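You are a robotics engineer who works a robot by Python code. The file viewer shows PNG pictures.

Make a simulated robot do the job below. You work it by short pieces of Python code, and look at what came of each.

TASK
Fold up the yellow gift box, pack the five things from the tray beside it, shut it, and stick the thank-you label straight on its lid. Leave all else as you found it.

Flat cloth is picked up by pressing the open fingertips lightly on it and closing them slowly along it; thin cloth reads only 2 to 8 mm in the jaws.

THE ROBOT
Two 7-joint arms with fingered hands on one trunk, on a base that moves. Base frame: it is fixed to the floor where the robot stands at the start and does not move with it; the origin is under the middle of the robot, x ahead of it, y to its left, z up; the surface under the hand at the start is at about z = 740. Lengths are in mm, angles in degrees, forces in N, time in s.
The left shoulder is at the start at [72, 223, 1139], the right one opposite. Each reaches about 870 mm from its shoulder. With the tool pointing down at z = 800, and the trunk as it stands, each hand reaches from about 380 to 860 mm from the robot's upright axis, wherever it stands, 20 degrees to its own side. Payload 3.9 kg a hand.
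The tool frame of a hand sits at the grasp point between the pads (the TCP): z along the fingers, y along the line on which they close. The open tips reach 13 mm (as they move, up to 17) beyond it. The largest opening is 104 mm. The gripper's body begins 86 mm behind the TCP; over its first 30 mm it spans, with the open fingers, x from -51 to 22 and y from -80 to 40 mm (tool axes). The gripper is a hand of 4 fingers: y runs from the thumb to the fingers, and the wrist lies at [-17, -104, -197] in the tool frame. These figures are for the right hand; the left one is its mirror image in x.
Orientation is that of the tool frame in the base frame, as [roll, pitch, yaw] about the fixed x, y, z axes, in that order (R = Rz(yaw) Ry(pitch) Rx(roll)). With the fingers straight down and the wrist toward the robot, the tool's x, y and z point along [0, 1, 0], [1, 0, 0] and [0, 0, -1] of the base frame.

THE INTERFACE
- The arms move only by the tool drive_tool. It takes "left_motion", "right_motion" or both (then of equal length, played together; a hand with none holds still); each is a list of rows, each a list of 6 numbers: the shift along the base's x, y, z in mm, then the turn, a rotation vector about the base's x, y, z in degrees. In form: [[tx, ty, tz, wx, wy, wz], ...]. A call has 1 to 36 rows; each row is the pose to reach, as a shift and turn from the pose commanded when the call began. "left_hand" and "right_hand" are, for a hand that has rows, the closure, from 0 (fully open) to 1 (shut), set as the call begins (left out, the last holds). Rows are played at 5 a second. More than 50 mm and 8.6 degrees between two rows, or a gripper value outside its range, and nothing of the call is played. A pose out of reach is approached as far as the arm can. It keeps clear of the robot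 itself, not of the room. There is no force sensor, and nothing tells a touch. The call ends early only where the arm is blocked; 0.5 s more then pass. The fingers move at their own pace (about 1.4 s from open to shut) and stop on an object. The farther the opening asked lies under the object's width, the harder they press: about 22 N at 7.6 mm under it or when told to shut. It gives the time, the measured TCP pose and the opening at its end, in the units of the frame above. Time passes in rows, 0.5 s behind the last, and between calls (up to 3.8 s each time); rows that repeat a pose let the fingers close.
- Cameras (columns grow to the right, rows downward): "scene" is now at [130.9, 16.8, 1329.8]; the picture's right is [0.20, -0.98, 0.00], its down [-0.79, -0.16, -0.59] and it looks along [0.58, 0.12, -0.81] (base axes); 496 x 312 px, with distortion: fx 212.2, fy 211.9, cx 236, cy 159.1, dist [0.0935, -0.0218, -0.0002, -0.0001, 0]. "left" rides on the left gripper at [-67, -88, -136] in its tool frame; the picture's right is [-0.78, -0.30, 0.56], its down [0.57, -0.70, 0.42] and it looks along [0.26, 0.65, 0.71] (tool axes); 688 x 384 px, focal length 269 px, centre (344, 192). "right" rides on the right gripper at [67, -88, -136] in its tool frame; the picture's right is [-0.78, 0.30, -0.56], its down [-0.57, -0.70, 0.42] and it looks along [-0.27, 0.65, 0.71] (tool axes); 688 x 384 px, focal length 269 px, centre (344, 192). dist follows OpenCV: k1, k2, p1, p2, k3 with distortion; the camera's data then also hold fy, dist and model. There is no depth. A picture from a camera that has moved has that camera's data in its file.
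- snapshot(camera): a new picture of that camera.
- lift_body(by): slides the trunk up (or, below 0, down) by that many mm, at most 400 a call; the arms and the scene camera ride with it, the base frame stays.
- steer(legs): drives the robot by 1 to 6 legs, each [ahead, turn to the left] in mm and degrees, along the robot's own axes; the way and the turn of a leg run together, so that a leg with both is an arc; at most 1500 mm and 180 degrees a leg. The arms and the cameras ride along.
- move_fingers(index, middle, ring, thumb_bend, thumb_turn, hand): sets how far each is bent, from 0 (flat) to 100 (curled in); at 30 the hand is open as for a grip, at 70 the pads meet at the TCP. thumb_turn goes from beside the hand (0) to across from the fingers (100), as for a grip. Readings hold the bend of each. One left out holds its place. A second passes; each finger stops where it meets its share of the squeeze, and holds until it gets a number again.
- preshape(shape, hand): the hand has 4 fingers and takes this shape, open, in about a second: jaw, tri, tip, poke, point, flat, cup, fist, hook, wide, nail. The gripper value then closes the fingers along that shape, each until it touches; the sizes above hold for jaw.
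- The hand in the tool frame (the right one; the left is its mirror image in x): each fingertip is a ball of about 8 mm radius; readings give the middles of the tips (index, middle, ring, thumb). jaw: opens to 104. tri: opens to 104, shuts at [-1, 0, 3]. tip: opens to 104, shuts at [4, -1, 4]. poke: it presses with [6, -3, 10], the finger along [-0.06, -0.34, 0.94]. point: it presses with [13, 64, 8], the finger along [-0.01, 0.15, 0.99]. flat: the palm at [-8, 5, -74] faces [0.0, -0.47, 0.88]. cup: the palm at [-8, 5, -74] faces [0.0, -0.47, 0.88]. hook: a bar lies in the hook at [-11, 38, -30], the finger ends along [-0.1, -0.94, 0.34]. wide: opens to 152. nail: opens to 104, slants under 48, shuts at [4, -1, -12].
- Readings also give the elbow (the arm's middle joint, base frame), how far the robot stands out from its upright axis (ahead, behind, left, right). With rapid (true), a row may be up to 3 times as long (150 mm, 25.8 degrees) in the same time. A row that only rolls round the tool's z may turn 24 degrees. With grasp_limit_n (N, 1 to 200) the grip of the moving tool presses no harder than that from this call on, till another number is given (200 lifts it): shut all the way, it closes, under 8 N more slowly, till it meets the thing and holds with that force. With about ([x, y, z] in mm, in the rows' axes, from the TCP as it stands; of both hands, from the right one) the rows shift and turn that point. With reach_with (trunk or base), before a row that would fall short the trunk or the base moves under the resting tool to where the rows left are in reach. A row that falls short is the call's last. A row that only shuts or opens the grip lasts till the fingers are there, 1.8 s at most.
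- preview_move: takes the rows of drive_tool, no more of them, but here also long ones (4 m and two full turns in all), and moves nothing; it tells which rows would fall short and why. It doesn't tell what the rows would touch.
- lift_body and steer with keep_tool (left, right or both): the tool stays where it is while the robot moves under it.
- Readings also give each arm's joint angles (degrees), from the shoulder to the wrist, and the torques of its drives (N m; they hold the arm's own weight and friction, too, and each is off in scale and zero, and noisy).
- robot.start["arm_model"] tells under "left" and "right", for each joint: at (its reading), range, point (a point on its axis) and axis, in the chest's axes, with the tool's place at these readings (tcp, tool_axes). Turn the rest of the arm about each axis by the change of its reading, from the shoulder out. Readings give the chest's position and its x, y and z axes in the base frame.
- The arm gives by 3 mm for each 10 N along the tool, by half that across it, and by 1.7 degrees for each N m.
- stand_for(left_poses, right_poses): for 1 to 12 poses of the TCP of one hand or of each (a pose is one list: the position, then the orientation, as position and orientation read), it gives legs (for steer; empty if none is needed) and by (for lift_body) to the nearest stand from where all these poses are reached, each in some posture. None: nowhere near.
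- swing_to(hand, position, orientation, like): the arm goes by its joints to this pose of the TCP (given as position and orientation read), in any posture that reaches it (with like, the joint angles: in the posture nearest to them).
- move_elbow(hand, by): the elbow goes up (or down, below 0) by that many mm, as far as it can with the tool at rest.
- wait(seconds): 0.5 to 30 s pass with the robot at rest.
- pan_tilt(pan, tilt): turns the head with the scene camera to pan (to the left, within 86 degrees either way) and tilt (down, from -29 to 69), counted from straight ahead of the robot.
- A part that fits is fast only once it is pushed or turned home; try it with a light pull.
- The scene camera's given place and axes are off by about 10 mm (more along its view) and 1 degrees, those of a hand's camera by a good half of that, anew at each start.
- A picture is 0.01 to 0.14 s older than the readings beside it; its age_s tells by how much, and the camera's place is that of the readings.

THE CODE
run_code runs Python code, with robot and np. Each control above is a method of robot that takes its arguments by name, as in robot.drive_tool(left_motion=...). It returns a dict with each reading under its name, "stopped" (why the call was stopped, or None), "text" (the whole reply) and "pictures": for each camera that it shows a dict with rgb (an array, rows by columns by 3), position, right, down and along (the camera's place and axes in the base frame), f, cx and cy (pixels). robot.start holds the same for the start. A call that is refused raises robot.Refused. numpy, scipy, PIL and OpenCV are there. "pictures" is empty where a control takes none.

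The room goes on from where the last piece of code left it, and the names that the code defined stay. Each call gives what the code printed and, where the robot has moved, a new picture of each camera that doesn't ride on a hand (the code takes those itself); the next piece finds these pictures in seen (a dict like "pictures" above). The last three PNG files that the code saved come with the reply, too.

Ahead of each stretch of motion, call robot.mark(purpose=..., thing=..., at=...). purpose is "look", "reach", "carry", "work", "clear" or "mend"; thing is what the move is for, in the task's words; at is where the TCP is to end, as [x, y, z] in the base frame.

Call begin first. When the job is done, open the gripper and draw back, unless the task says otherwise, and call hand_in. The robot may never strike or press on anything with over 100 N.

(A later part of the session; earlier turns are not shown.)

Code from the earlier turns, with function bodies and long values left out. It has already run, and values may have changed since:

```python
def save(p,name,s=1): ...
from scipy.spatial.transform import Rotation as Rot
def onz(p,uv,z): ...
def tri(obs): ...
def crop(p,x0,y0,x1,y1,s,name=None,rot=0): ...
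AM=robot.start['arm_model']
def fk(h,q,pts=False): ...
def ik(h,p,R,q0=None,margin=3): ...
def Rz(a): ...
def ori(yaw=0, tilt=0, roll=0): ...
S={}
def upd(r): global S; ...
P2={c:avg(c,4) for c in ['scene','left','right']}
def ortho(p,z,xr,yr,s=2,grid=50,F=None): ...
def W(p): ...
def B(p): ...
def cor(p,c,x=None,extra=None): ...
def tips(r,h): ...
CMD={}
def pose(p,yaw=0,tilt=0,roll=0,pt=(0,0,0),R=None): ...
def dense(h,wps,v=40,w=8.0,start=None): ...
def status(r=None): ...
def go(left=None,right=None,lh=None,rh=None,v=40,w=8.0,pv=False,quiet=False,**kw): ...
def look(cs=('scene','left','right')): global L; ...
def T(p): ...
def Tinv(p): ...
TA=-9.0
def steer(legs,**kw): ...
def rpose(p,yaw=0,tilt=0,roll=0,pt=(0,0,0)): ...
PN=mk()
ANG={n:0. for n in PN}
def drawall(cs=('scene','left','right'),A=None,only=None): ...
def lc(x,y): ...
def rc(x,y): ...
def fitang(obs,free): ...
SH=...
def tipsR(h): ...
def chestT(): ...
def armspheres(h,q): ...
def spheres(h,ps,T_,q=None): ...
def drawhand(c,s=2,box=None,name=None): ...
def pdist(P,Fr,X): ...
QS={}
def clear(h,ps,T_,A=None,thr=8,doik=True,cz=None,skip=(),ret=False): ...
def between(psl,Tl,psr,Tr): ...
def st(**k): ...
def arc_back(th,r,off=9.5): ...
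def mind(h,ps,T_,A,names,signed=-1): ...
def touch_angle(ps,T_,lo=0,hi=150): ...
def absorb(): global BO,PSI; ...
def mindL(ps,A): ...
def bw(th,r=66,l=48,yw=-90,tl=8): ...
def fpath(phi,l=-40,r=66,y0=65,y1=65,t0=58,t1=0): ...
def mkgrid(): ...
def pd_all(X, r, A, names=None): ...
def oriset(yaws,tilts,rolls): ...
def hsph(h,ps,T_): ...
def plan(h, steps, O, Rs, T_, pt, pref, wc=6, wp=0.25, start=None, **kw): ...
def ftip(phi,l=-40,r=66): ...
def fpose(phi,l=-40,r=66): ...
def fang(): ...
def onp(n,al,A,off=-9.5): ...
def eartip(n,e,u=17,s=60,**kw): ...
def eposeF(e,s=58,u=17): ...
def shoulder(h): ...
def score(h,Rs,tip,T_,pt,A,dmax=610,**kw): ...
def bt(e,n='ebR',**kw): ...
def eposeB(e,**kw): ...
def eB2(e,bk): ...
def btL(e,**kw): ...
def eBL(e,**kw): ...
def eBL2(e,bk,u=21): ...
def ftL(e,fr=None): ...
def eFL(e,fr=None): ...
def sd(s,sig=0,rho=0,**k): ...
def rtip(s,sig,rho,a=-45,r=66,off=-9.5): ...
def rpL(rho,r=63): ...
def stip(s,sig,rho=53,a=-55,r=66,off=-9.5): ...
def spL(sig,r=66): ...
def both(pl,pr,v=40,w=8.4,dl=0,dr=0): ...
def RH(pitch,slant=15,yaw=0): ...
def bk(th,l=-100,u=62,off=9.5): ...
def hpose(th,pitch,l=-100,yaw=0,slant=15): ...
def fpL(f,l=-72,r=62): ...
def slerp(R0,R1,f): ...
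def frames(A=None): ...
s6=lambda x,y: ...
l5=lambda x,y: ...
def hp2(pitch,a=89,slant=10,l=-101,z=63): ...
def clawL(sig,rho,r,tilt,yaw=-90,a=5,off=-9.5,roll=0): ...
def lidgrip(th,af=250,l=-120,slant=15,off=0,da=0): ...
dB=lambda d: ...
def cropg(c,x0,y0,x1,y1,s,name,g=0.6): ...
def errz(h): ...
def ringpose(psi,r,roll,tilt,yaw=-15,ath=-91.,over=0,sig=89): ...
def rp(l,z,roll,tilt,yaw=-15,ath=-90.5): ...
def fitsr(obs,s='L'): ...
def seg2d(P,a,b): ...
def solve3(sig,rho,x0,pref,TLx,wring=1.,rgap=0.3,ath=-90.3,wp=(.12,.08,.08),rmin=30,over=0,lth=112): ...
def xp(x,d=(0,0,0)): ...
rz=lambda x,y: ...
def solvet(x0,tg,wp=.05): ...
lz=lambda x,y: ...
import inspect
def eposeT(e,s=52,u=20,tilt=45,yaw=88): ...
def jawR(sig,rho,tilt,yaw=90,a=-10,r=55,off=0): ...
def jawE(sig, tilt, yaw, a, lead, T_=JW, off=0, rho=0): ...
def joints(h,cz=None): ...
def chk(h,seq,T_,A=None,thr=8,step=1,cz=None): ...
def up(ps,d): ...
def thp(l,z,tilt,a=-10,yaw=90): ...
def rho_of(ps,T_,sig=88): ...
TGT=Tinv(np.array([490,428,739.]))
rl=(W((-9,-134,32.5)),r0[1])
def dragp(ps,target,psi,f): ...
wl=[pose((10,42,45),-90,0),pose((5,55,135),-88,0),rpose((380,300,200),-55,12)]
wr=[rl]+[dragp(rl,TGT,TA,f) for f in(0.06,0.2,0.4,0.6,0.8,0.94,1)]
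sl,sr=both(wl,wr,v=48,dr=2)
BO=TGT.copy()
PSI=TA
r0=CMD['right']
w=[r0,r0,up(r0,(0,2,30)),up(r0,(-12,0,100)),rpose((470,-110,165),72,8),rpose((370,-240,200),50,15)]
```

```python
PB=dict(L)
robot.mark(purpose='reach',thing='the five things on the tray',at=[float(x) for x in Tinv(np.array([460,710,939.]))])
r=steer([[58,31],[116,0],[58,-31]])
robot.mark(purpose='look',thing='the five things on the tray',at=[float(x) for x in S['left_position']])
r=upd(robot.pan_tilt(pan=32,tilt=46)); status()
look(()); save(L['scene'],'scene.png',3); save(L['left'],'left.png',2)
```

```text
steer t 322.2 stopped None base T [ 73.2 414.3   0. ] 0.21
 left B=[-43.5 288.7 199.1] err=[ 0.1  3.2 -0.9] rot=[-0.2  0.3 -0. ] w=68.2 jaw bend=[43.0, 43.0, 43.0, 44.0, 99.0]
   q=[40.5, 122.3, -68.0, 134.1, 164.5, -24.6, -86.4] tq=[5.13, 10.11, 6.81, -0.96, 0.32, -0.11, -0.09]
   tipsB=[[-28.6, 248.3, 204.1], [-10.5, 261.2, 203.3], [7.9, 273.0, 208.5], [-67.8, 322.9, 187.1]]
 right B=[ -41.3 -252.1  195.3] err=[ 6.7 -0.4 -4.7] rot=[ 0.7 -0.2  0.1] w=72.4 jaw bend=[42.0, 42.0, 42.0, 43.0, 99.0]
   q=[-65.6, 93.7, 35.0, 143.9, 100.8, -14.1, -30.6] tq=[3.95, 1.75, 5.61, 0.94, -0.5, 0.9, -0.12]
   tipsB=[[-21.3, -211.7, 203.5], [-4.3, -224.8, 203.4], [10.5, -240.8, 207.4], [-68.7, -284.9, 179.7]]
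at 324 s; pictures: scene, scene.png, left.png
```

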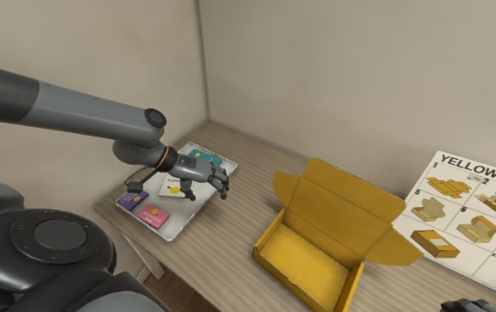

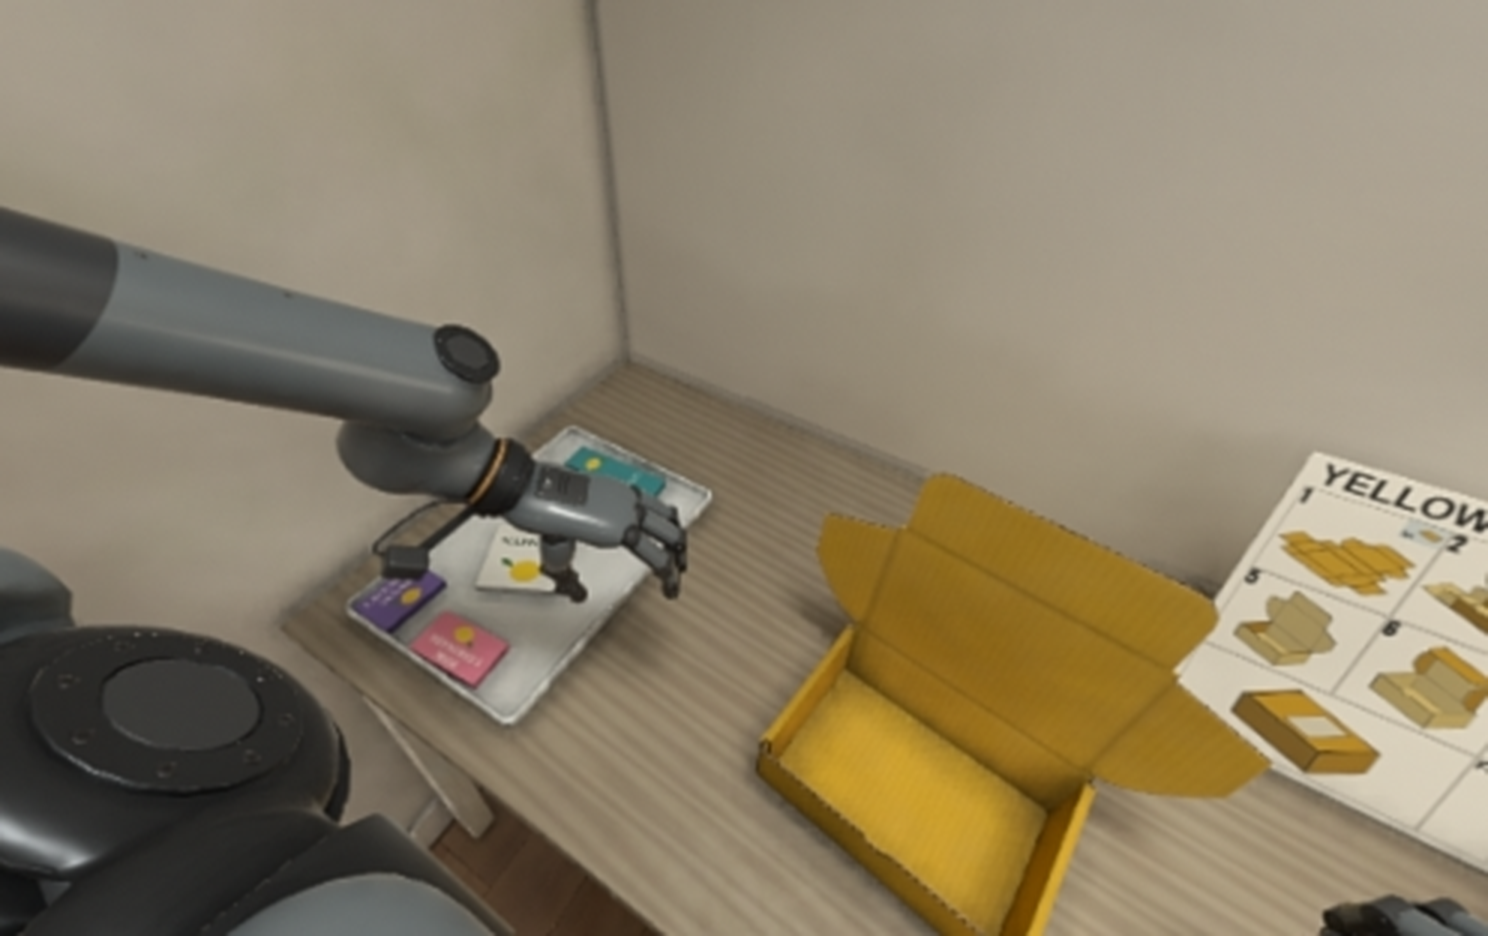

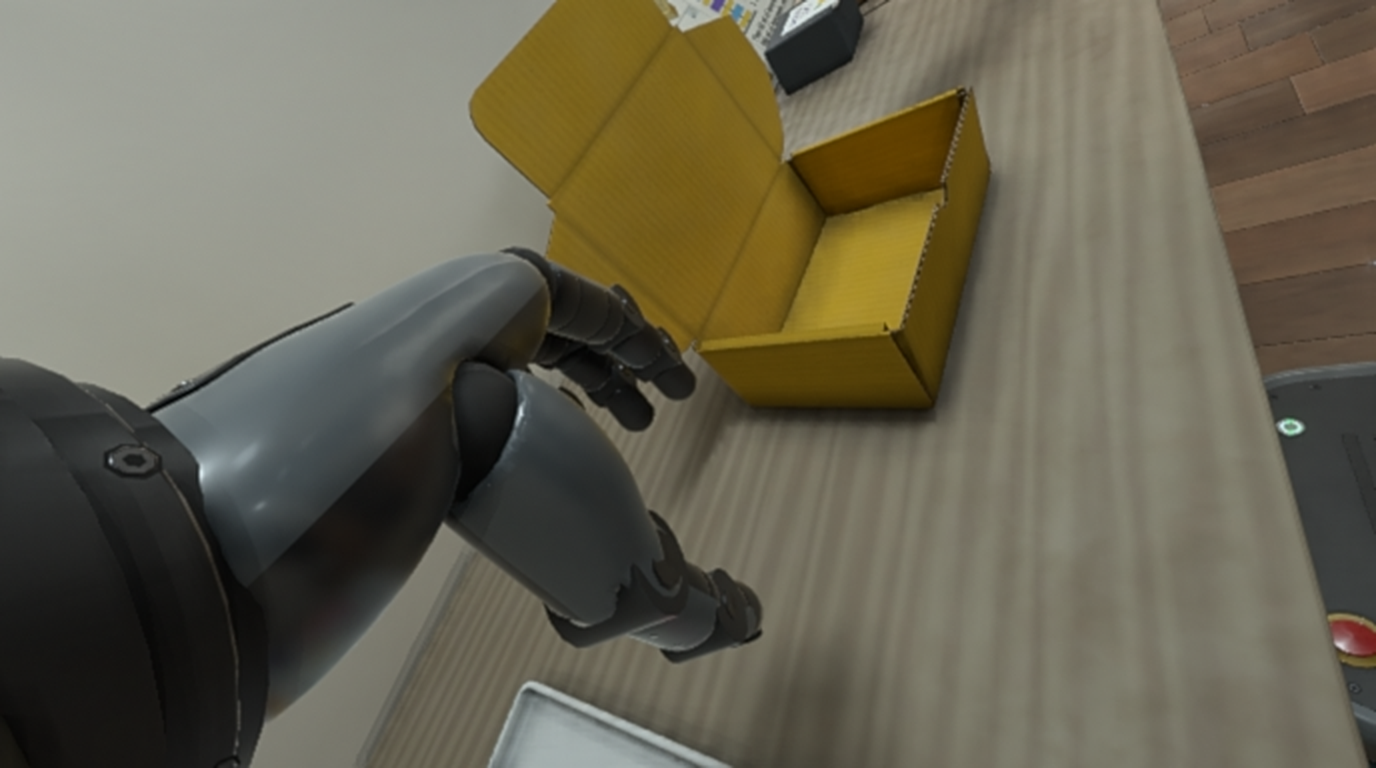

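```python
s3=lambda x,y:('scene',(x/3,y/3))
ANG.update(dpsi=-6.,da=12.)
fitang([(lc(933,406),'floor',(-79,121)),(lc(751,406),'floor',(79,121)),(lc(990,168),'floor',(-79,-121)),(lc(969,88),'front',(-158,-118)),(lc(903,329),'front',(-158,118)),(lc(550,205),'lid',(312,108)),(lc(679,28),'lid',(312,-108)),(lc(725,15),'dustR',(281,-179)),
 (s3(758,768),'floor',(-79,121)),(s3(1270,762),'dustR',(281,-179)),(s3(827,515),'dustL',(281,179)),(s3(1178,675),'lid',(312,-108))],['da','dl','dpsi','front','back'])
absorb(); drawall(('left',))
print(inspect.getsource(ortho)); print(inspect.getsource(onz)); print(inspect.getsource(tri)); print(type(P2), P2.keys() if isinstance(P2,dict) else '')
PT1=dict(L)
```

```text
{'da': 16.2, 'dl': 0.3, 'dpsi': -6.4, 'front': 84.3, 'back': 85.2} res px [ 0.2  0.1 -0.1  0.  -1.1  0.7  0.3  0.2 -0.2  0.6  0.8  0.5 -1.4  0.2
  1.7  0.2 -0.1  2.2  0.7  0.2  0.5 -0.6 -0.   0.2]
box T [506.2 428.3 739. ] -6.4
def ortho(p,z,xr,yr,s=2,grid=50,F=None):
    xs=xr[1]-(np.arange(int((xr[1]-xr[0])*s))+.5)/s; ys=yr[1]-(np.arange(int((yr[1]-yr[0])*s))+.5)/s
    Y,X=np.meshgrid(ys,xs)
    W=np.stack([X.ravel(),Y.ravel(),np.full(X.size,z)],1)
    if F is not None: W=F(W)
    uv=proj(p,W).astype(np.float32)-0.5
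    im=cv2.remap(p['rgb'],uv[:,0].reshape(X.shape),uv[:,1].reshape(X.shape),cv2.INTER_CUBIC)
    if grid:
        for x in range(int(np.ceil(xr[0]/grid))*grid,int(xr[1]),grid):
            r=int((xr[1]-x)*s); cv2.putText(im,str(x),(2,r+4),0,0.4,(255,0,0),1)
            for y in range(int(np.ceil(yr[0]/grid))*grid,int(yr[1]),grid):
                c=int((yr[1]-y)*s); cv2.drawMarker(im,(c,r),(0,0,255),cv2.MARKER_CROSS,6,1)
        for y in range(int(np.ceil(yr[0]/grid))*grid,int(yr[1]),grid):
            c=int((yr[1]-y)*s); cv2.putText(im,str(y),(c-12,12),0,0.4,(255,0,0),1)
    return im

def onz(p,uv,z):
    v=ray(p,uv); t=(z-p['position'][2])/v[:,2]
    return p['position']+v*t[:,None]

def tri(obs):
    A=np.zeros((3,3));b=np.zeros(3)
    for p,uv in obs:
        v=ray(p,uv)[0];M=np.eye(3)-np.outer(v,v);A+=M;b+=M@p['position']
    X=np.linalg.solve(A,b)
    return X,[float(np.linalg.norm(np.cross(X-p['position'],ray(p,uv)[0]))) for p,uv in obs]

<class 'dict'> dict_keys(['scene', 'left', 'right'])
at 324 s; pictures: left.png
```

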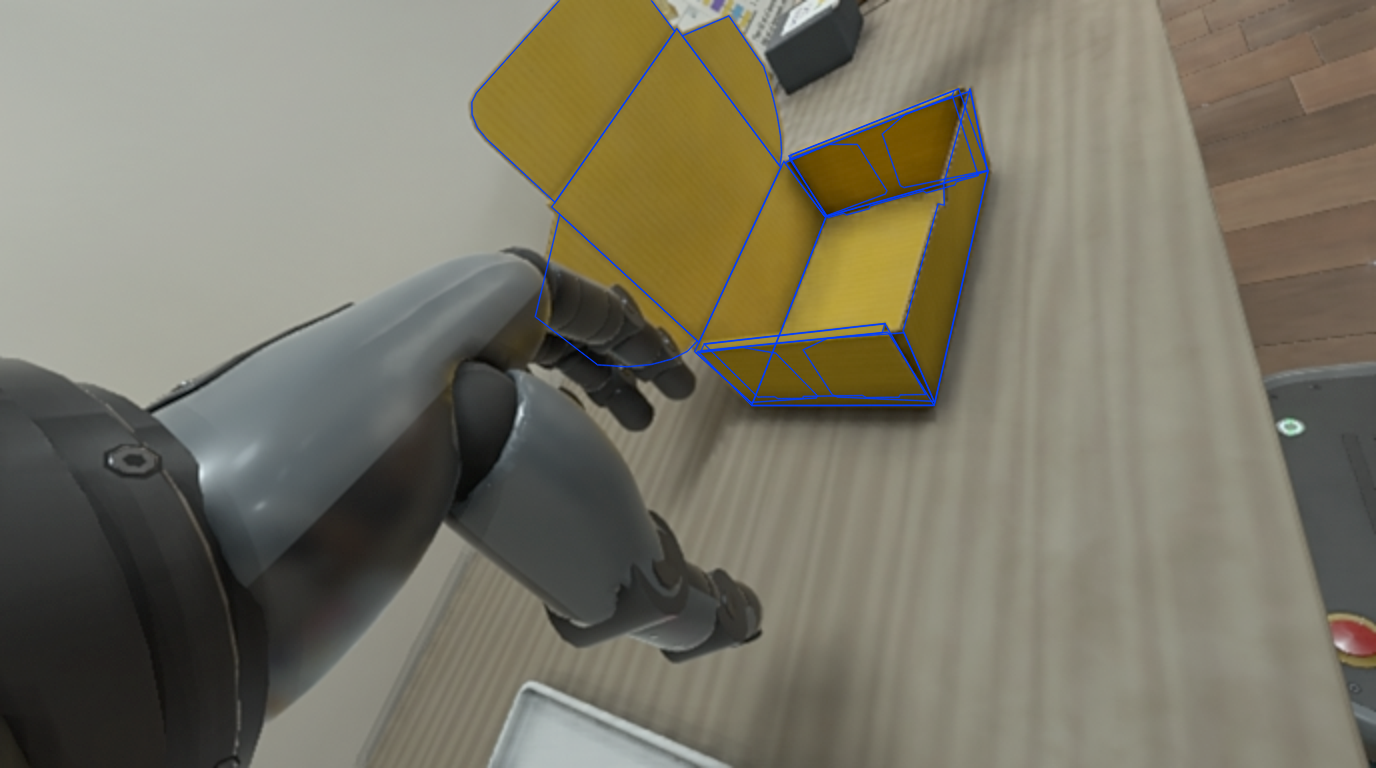

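```python
def oT(p,c,z,xr=(320,780),yr=(770,1120),s=1.6): return ortho(cor(p,c),z,xr,yr,s,50,F=Tinv)
ims=[oT(P['scene'],'scene',757) for P in (P2,PB,PT1)]
save(np.hstack(ims),'tray.png')
crop(PT1['scene'],105,135,245,250,8,'tray2.png')
crop(P2['scene'],0,80,200,240,6,'tray3.png')
print(T(P2['scene']['position']),T(PB['scene']['position']),T(PT1['scene']['position']))
```

```text
[ 186.94078807  372.42920368 1407.4       ] [  -5.70691417  323.69243292 1407.7       ] [ 200.7154164   463.80906806 1421.3       ]
at 324 s; pictures: tray.png, tray2.png, tray3.png
```

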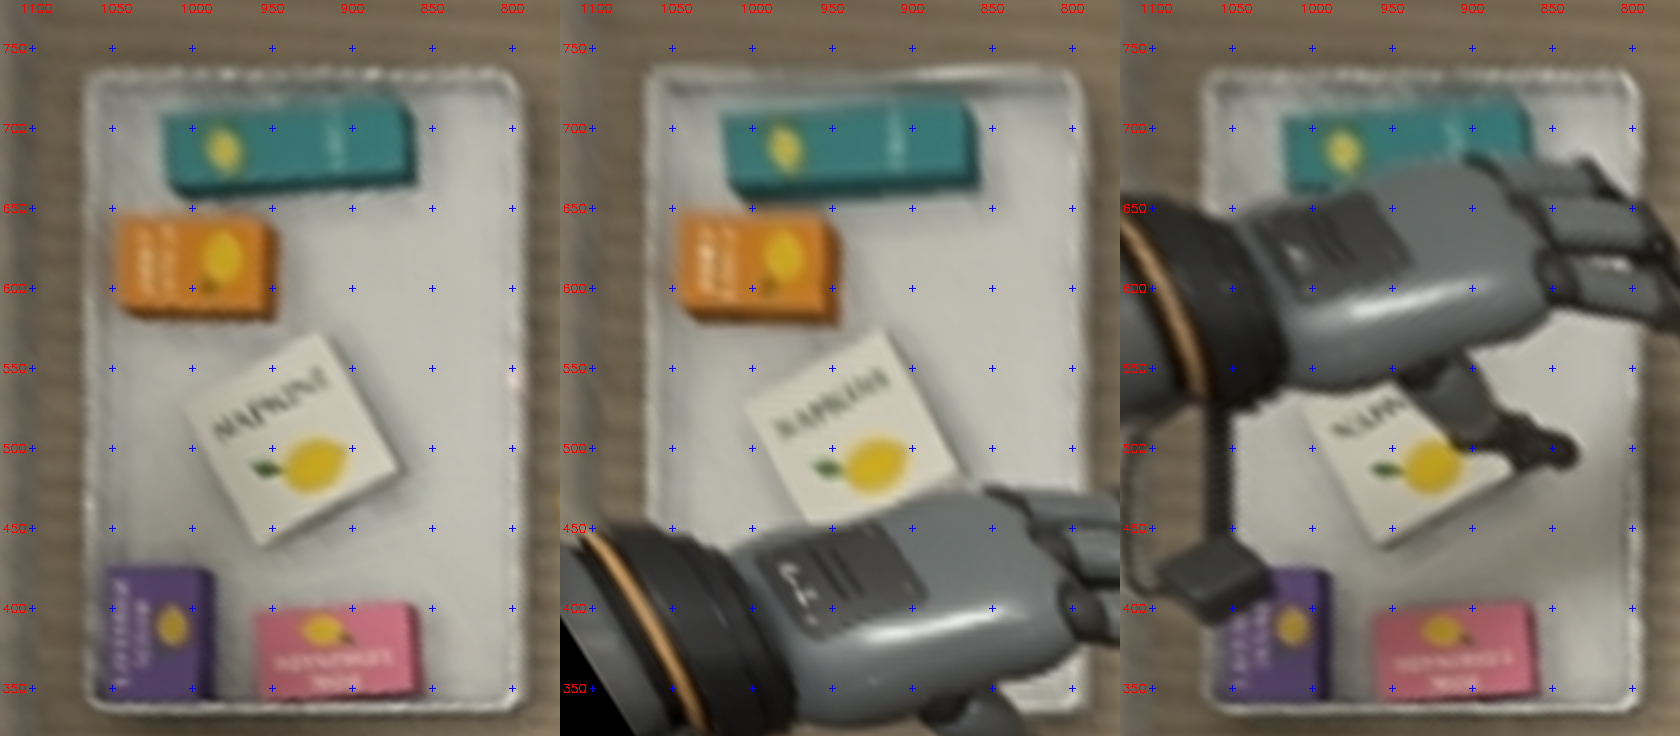

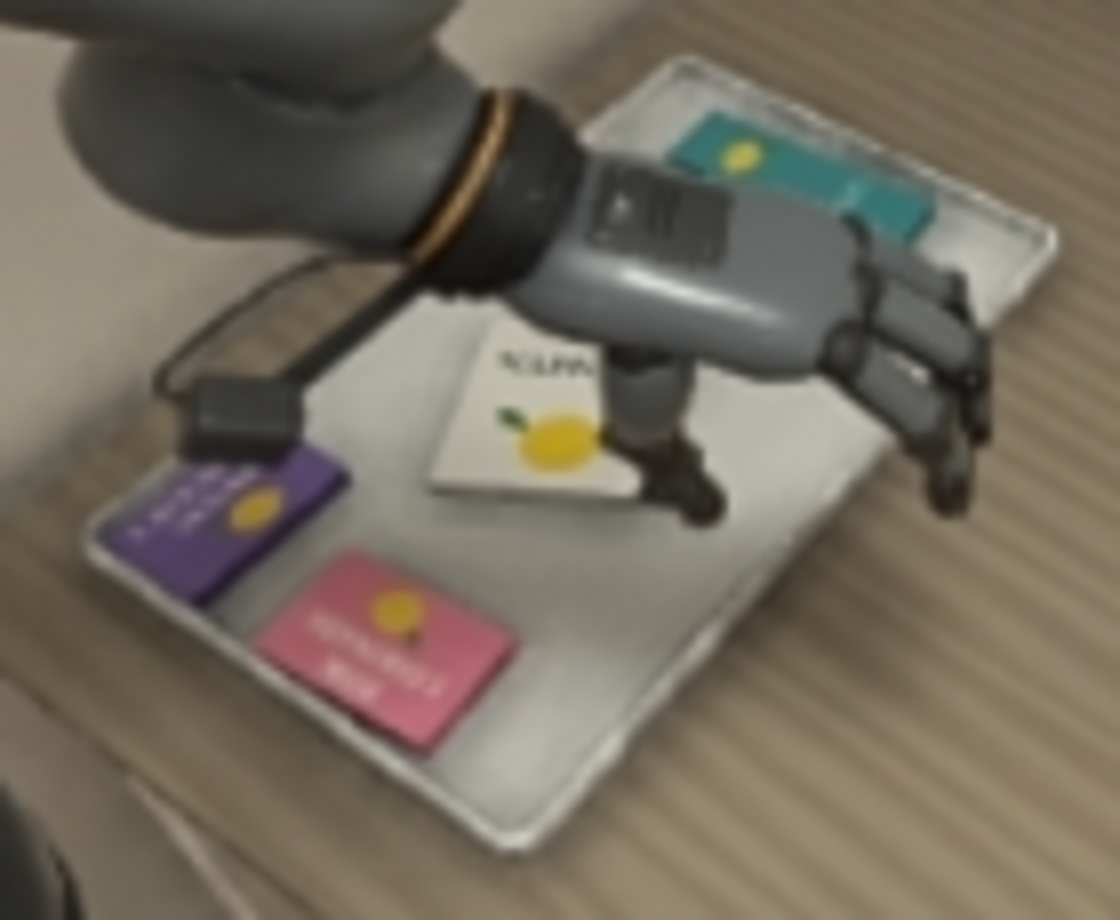

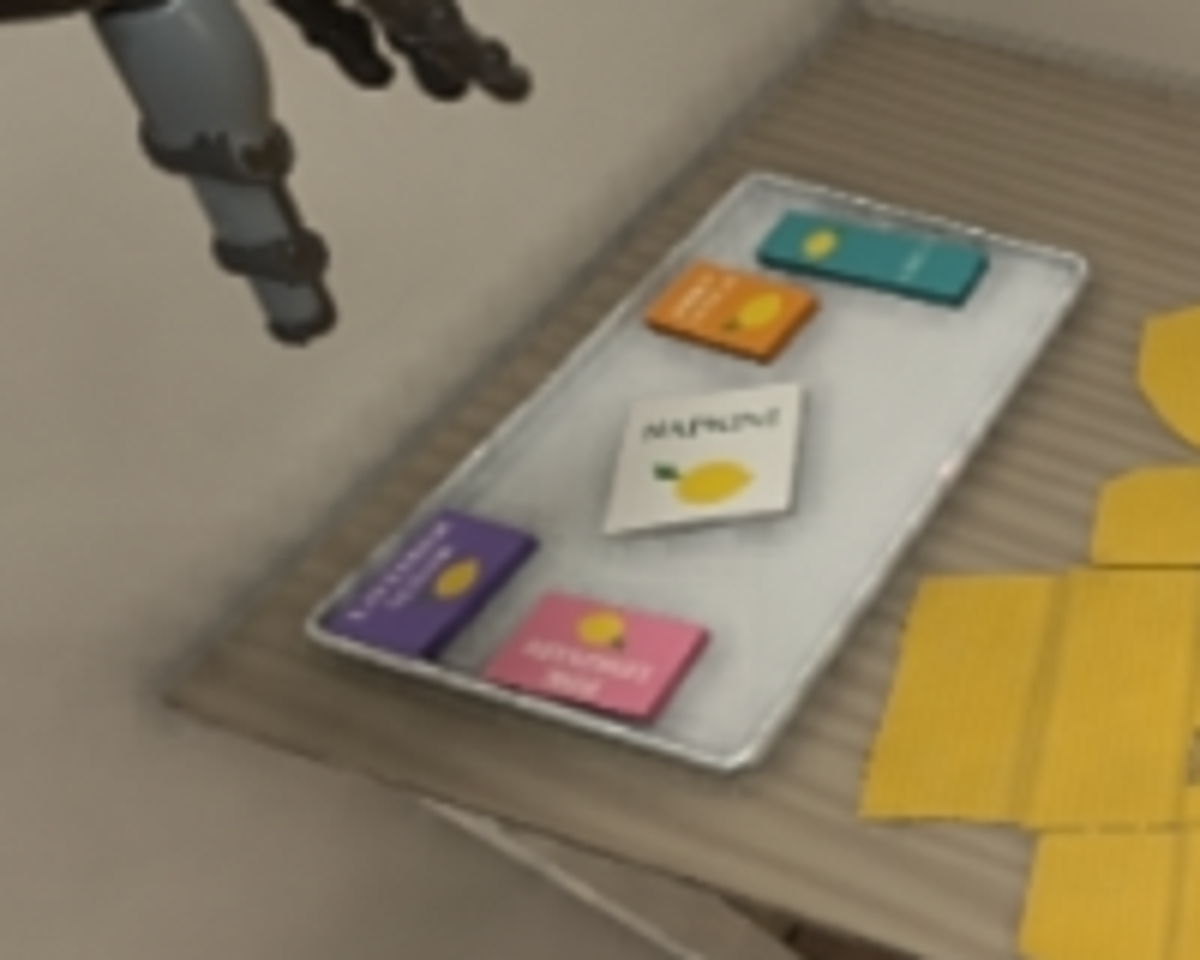

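```python
def tpose(p,yaw=0,tilt=0,roll=0,pt=(0,0,0)):
    R=Rz(TA)@ori(yaw,tilt,roll); return (Tinv(np.array([p[0],p[1],739.+p[2]]))-R@np.array(pt,float),R)
def stT(h='left'):
    print(h,'T',(T(np.array(S[h+'_position']))-[0,0,739]).round(1),'err',((np.array(S[h+'_position'])-CMD[h][0])@Rz(TA)).round(1),'w',S[h+'_width'],S[h+'_shape'],S[h+'_bend'],'\n q',S[h+'_joint angles'],'elbow',(T(np.array(S[h+'_elbow']))-[0,0,739]).round(),'\n tips',(T(tips(S,h))-[0,0,739]).round(1).tolist(),'\n tq',S[h+'_joint torques'])
w1=[tpose((452,850,170),-10,4)]; w2=[tpose((500,934,105),30,0)]
go(left=w1+w2,pv=True)
QS.clear()
for ps in dense('left',w1+w2,45,8.4)[::2]: print(clear('left',ps,SH['wide'],thr=20),QS['left'].round())
```

```text
12 rows: every row is in reach
left fingertips at the last pose, as now bent (base frame): [[682.0, 851.0, 840.0], [675.0, 872.0, 840.0], [668.0, 893.0, 844.0], [598.0, 831.0, 841.0]]
ik0 el135 w-20  [ 46. 124. -75. 135. 161. -20. -81.]
ik0 el135 w-11  [ 38. 127. -72. 135. 161. -11. -72.]
ik0 el133 w-1  [ 22. 129. -60. 133. 161.  -1. -60.]
ik0 el129 w11  [-11. 132. -33. 129. 161.  11. -41.]
ik4 el121 w22  [-44. 144. -10. 121. 161.  22. -15.]
ik36 el109 w20  [-58. 144.  -2. 109. 161.  20.  -1.]
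at 324 s; pictures: scene
```

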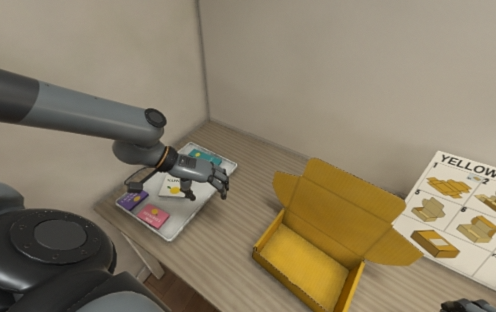

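```python
def ikw(h,ps,q0,cz=None):
    o,Rch=chestT(); o=o.copy()
    if cz: o[2]=cz
    q,e=ik(h,(ps[0]-o)@Rch,Rch.T@ps[1],q0); pts=fk(h,q,True)[2]
    return q,e,T(np.array(pts)@Rch.T+o)-[0,0,739]
def family(h,ps,cz=None,n=40,seed=0):
    rng=np.random.default_rng(seed); rg=np.array(AM[h]['range']); out=[]
    for i in range(n):
        q,e,P=ikw(h,ps,rng.uniform(rg[:,0]*.8,rg[:,1]*.8),cz)
        if e<1.5: out.append((q,P[3],np.minimum(q-rg[:,0],rg[:,1]-q).min()))
    out.sort(key=lambda x:(x[0][5]>0,x[1][2]))
    last=None
    for q,el,m in out:
        if last is None or np.abs(q-last).max()>18: print('  ',q.round(),'elbow',el.round(),'margin',round(m)); last=q
print(AM['left']['range'], 'home',AM['left']['at'])
for nm,ps in(('now',CMD['left']),('napk',tpose((506,939,20),30)),('box0',pose((0,0,20),0)),('box-90',pose((0,0,20),-90))):
    print(nm); family('left',ps)
```

```text
[[-66.0, 170.0], [-23.0, 147.0], [-147.0, 147.0], [2.0, 144.0], [-164.0, 164.0], [-115.0, 115.0], [-172.0, 172.0]] home [6.37, 50.04, 16.99, 133.9, 51.22, -100.02, 25.09]
now
   [ -14.   13.   28.  139.   70. -103.  -47.] elbow [ 94. 714. 204.] margin 5
   [-25.  35.  24. 139.  83. -81. -42.] elbow [ 42. 810. 267.] margin 5
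   [-35.  55.  24. 138.  93. -62. -41.] elbow [ 27. 873. 350.] margin 6
   [ 103.   -4.  133.  120.  -61. -112. -151.] elbow [438. 538. 521.] margin 3
   [  91.  126. -119.  138.  135.  -27.  -67.] elbow [ 95. 906. 568.] margin 6
   [ 114.   11.  144.  119.  -74.  -97. -158.] elbow [436. 589. 596.] margin 3
   [  -6.  130.  -26.  126. -161.  -27. -113.] elbow [178. 870. 651.] margin 3
   [ -24.  141.  -17.  121. -137.  -35. -132.] elbow [222. 835. 677.] margin 6
   [  -5.    3.   42.  120. -119.  112.  109.] elbow [136. 675. 192.] margin 3
   [-29.  48.  21. 117. -84.  69. 118.] elbow [ 41. 854. 312.] margin 27
   [-39.  68.  17. 117. -67.  51. 112.] elbow [ 42. 902. 405.] margin 27
   [-50.  83.  18. 118. -48.  38. 101.] elbow [ 61. 919. 478.] margin 16
   [  75.  122. -123.  129.  -13.   26.   67.] elbow [108. 907. 577.] margin 15
   [  55.  122. -105.  131.   -2.   25.   59.] elbow [118. 904. 592.] margin 13
   [ 23. 124. -73. 134.  17.  24.  45.] elbow [137. 894. 618.] margin 10
   [  3. 128. -54. 136.  33.  25.  33.] elbow [157. 881. 639.] margin 8
   [159.  84. 144. 135.  53.  29.  14.] elbow [207. 863. 678.] margin 3
napk
   [  4.  -4.  40. 100.   1. -64. -11.] elbow [184. 636. 192.] margin 19
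   [ 22. -14.  63. 100.  -7. -65. -31.] elbow [262. 586. 218.] margin 9
   [-18.  31.   8. 102.  15. -54.  30.] elbow [ 78. 789. 240.] margin 42
   [ 48. -15.  93.  98. -16. -63. -52.] elbow [350. 566. 279.] margin 8
   [ 68.  -6. 118.  96. -24. -58. -72.] elbow [413. 584. 354.] margin 17
   [-22.  65. -15. 102.  18. -40.  68.] elbow [ 88. 896. 358.] margin 42
   [-17.  79. -28. 102.  14. -34.  87.] elbow [117. 919. 409.] margin 42
   [ 82.   9. 137.  94. -32. -52. -91.] elbow [446. 633. 430.] margin 10
   [  8.  93. -65. 101.   2. -27. 116.] elbow [171. 928. 471.] margin 43
   [ 36.  95. -98.  99.  -8. -24. 133.] elbow [203. 924. 496.] margin 39
   [  -5.    5.   48.   96. -161.   62.  159.] elbow [139. 684. 193.] margin 3
   [ -19.   36.   22.   92. -146.   51. -169.] elbow [ 76. 816. 260.] margin 3
   [   3.   91.  -42.   93. -138.   27. -108.] elbow [171. 927. 466.] margin 26
   [  48.   95.  -95.   95. -149.   23.  -85.] elbow [224. 919. 508.] margin 15
box0
   [ -3.  14. -51. 107. -21. -68.  49.] elbow [145. 684. 193.] margin 37
   [ 13.  29. -65. 109. -11. -72.  69.] elbow [222. 752. 224.] margin 35
   [-24. -20. -34. 103. -36. -56.  15.] elbow [ 66. 522. 224.] margin 3
   [ 18.  32. -70. 110.  -8. -72.  74.] elbow [246. 765. 238.] margin 34
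   [ 36.  40. -86. 112.  -1. -72.  92.] elbow [319. 785. 294.] margin 32
   [  76.   36. -123.  114.   12.  -64.  128.] elbow [431. 728. 434.] margin 24
   [  53.   41.  -83.  109. -161.   69.  -92.] elbow [381. 772. 358.] margin 3
   [  71.   37. -101.  107. -154.   65.  -76.] elbow [427. 732. 424.] margin 10
box-90
   [  7.   6. -27. 101.  43. -87. -63.] elbow [207. 656. 197.] margin 28
   [ 16.  25. -40. 103.  58. -74. -52.] elbow [249. 736. 226.] margin 41
   [ 34.  42. -63. 105.  73. -53. -42.] elbow [319. 795. 303.] margin 39
   [  98.   27. -132.   90. -161.  -17. -114.] elbow [452. 651. 530.] margin 3
   [ 103.   19. -143.   85. -134.  -25. -133.] elbow [451. 610. 540.] margin 4
   [   7.    0.   -8.   86. -142.   90.   94.] elbow [207. 635. 196.] margin 22
   [  15.   21.  -28.   84. -119.   75.  106.] elbow [251. 723. 222.] margin 40
   [ 61.  46. -98.  85. -58.  30. 104.] elbow [392. 785. 397.] margin 49
   [  71.   45. -113.   88.  -38.   22.   92.] elbow [412. 770. 432.] margin 34
   [  79.   43. -124.   92.  -13.   16.   74.] elbow [427. 752. 460.] margin 23
   [  86.   39. -133.   99.   22.   11.   45.] elbow [438. 728. 488.] margin 14
at 324 s; pictures: none, as the robot has not moved
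```

```python
def fkw(h,q):
    o,Rch=chestT(); P,Q=fk(h,q); return (o+Rch@P,Rch@Q)
def swingchk(h,ps,like,T_,n=9,thr=30):
    q1,e,P=ikw(h,ps,like); q0=np.array(S[h+'_joint angles']); print('q1',q1.round(),round(e,1))
    for f in np.linspace(0,1,n):
        q=q0+(q1-q0)*f; p=fkw(h,q); X,tg=spheres(h,p,T_,q); Tx=T(X[:,:3])
        print(round(f,2),(T(p[0])-[0,0,739]).round(),'maxY',(Tx[:,1]+X[:,3]).max().round(),'minY',(Tx[:,1]-X[:,3]).min().round(),'minz',(Tx[:,2]-X[:,3]-739).min().round(),clear(h,p,T_,thr=thr,doik=False))
    return q1
pn=tpose((496,932,125),30,0)
q1=swingchk('left',pn,[-18,35,8,110,15,-54,30],SH['wide'])
```

```text
q1 [-22.  37.  15. 118.  23. -68.  32.] 0.0
0.0 [447. 715. 201.] maxY 962.0 minY 637.0 minz 189.0 
0.12 [450. 680. 178.] maxY 975.0 minY 597.0 minz 171.0 
0.25 [463. 652. 163.] maxY 982.0 minY 566.0 minz 159.0 
0.38 [487. 635. 155.] maxY 983.0 minY 548.0 minz 154.0 
0.5 [521. 636. 154.] maxY 977.0 minY 551.0 minz 155.0 dustL+ringT:18 dustL+ringM:21
0.62 [556. 664. 157.] maxY 964.0 minY 588.0 minz 159.0 dustL+middleT:7 dustL+middleM:9
0.75 [576. 726. 155.] maxY 943.0 minY 670.0 minz 158.0 
0.88 [562. 821. 144.] maxY 914.0 minY 736.0 minz 149.0 
1.0 [496. 932. 125.] maxY 1011.0 minY 796.0 minz 128.0
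at 324 s; pictures: none, as the robot has not moved
```

```python
def swingeval(h,ps,like,T_,q0=None):
    q1,e,P=ikw(h,ps,like); q0=np.array(S[h+'_joint angles']) if q0 is None else q0; md=99; my=0; mz=999; F=frames(); pts=[]
    for f in np.linspace(0,1,13):
        q=q0+(q1-q0)*f; p=fkw(h,q); X,tg=spheres(h,p,T_,q); Tx=T(X[:,:3]); Xb=np.c_[B(X[:,:3]),X[:,3]]; pts.append(p[0])
        md=min(md,min(pdist(PN[n],F[n],Xb)[0].min() for n in('dustL','lid','tuck','sideL'))); my=max(my,(Tx[:,1]+X[:,3]).max()); mz=min(mz,(Tx[:,2]-X[:,3]-739).min())
    pts=np.array(pts); print(q1.round(),round(e),'box',round(md),'maxY',round(my),'minz',round(mz),'len',round(np.linalg.norm(np.diff(pts,axis=0),axis=1).sum()),'chord',round(np.linalg.norm(pts[-1]-pts[0])))
    return q1
for ps in(tpose((496,932,125),30,0),tpose((470,915,160),25,0),tpose((440,900,170),10,0)):
    for like in([-30,35,25,120,30,-70,15],[-22,65,-15,102,18,-40,68],[-17,79,-28,102,14,-34,87],[-40,55,25,120,50,-60,10]):
        swingeval('left',ps,like,SH['jaw'])
    print()
```

```text
[-19.  31.  17. 118.  20. -71.  26.] 0 box 1 maxY 1000 minz 113 len 524 chord 235
[-36.  73.   5. 118.  30. -49.  64.] 0 box 99 maxY 1000 minz 81 len 312 chord 235
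[-42.  87.   3. 118.  28. -40.  79.] 0 box 99 maxY 1000 minz 75 len 279 chord 235
[-25.  43.  13. 118.  25. -65.  37.] 0 box 41 maxY 1000 minz 113 len 443 chord 235

[-25.  33.  21. 127.  27. -74.  23.] 0 box 19 maxY 982 minz 148 len 522 chord 205
[-45.  68.  17. 127.  35. -51.  54.] 0 box 76 maxY 989 minz 100 len 338 chord 205
[-51.  76.  19. 127.  34. -46.  62.] 0 box 94 maxY 991 minz 92 len 310 chord 205
[-32.  46.  18. 128.  31. -66.  35.] 0 box 54 maxY 984 minz 137 len 442 chord 205

[-33.  35.  27. 132.  42. -70.   8.] 0 box 38 maxY 982 minz 149 len 525 chord 187
[-56.  65.  27. 132.  47. -44.  32.] 0 box 60 maxY 989 minz 116 len 360 chord 187
[-62.  72.  29. 131.  46. -37.  39.] 0 box 69 maxY 990 minz 106 len 331 chord 187
[-42.  48.  26. 132.  46. -59.  18.] 0 box 64 maxY 985 minz 137 len 448 chord 187
at 324 s; pictures: none, as the robot has not moved
```

```python
def swing(h,ps,like):
    r=upd(robot.swing_to(hand=h,position=[float(x) for x in ps[0]],orientation=[float(x) for x in Rot.from_matrix(ps[1]).as_euler('xyz',degrees=True)],like=[float(x) for x in like]))
    CMD[h]=ps; print('swing t',r['time_s'],r['stopped'],r['text'][:200]); return r
pn=tpose((490,928,125),30,0)
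q1=swingeval('left',pn,[-31,60,9,118,28,-56,52],SH['jaw'])
robot.mark(purpose='reach',thing='napkins',at=[float(x) for x in tpose((506,939,12))[0]])
swing('left',pn,q1); stT()
look(()); PT2=dict(L); save(L['left'],'left.png',2); crop(L['scene'],80,100,260,260,6,'scene.png')
```

```text
[-32.  59.   9. 120.  28. -56.  52.] 0 box 78 maxY 996 minz 94 len 361 chord 230
swing t 327.3 None time_s: 327.3
left_position: [629.8, 840.3, 863.3]
left_orientation: [179.8, 0.2, 111.2]
left_width: 68.2
left_shape: jaw
left_bend: [43.0, 43.0, 43.0, 44.0, 99.0]
left_fingertips: [[-11.0, 41.7, 3.8]
left T [490.6 928.5 124.3] err [ 0.6  0.5 -0.7] w 68.2 jaw [43.0, 43.0, 43.0, 44.0, 99.0] 
 q [-31.4, 57.1, 9.0, 119.9, 27.3, -57.3, 50.9] elbow [ 43. 876. 346.] 
 tips [[532.2, 939.9, 120.7], [520.8, 959.0, 120.0], [511.6, 978.9, 124.9], [453.0, 906.5, 121.1]] 
 tq [3.46, 11.04, 8.35, 4.99, -0.97, 0.38, -0.14]
at 327 s; pictures: scene, left.png, scene.png
```

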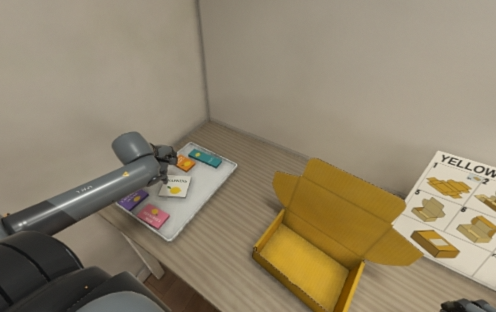

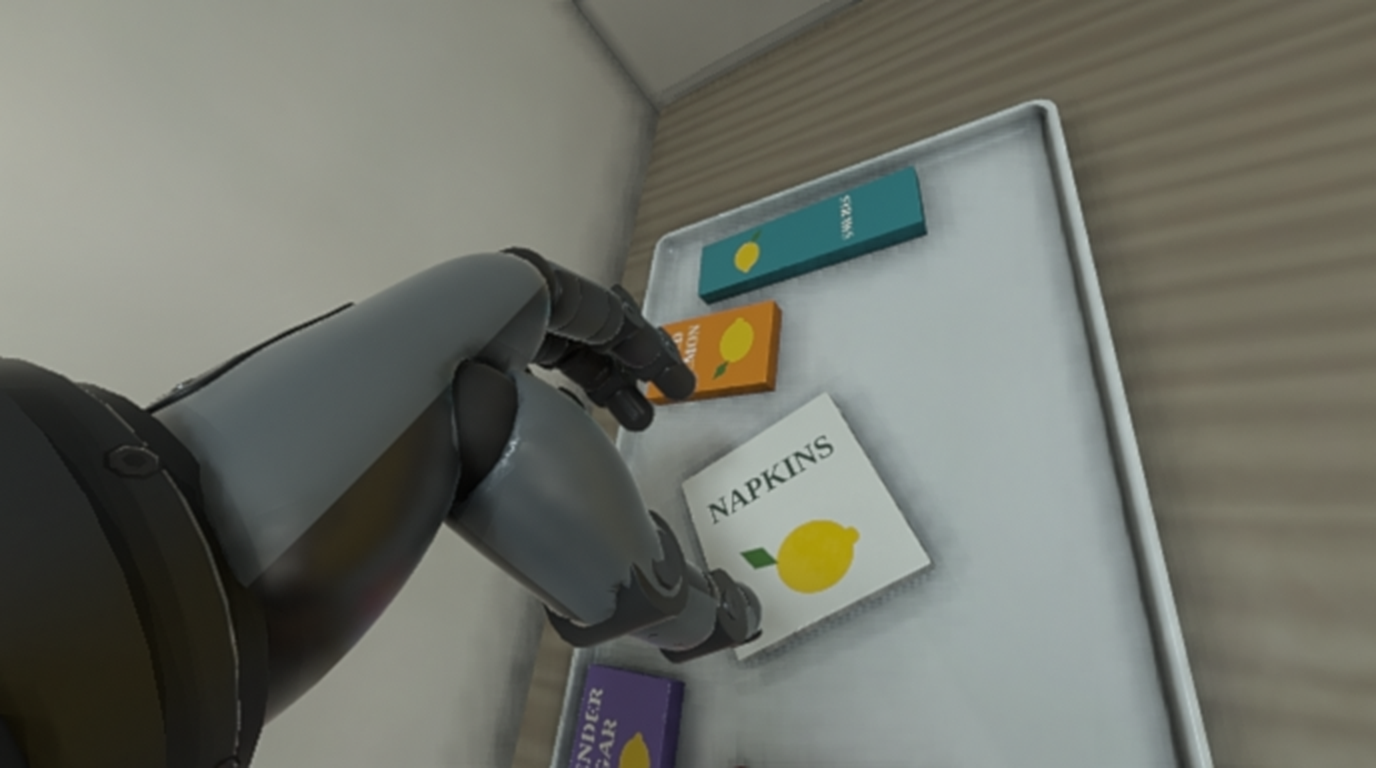

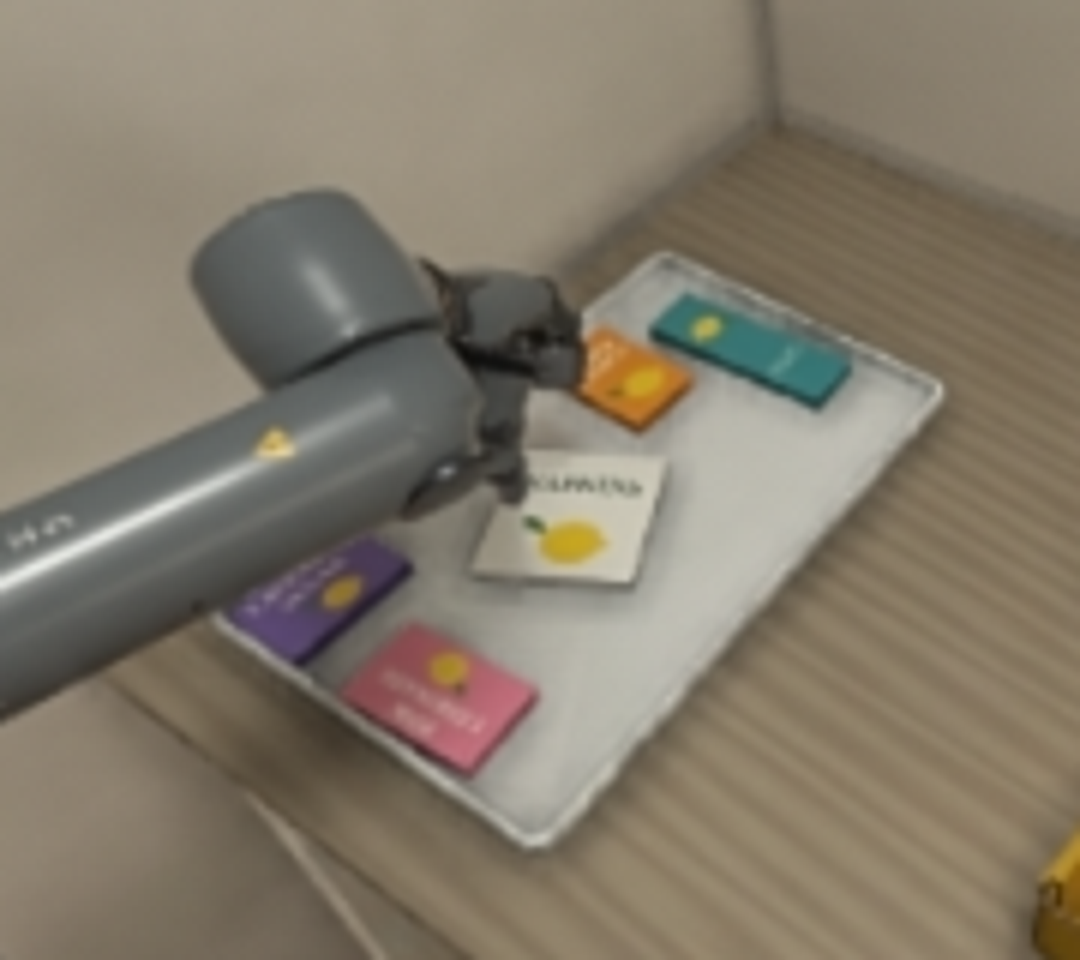

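```python
cropg('left',320,40,540,210,6,'a.png',0.7)
cropg('left',270,185,490,384,6,'b.png',0.7)
```

```text
at 327 s; pictures: a.png, b.png
```

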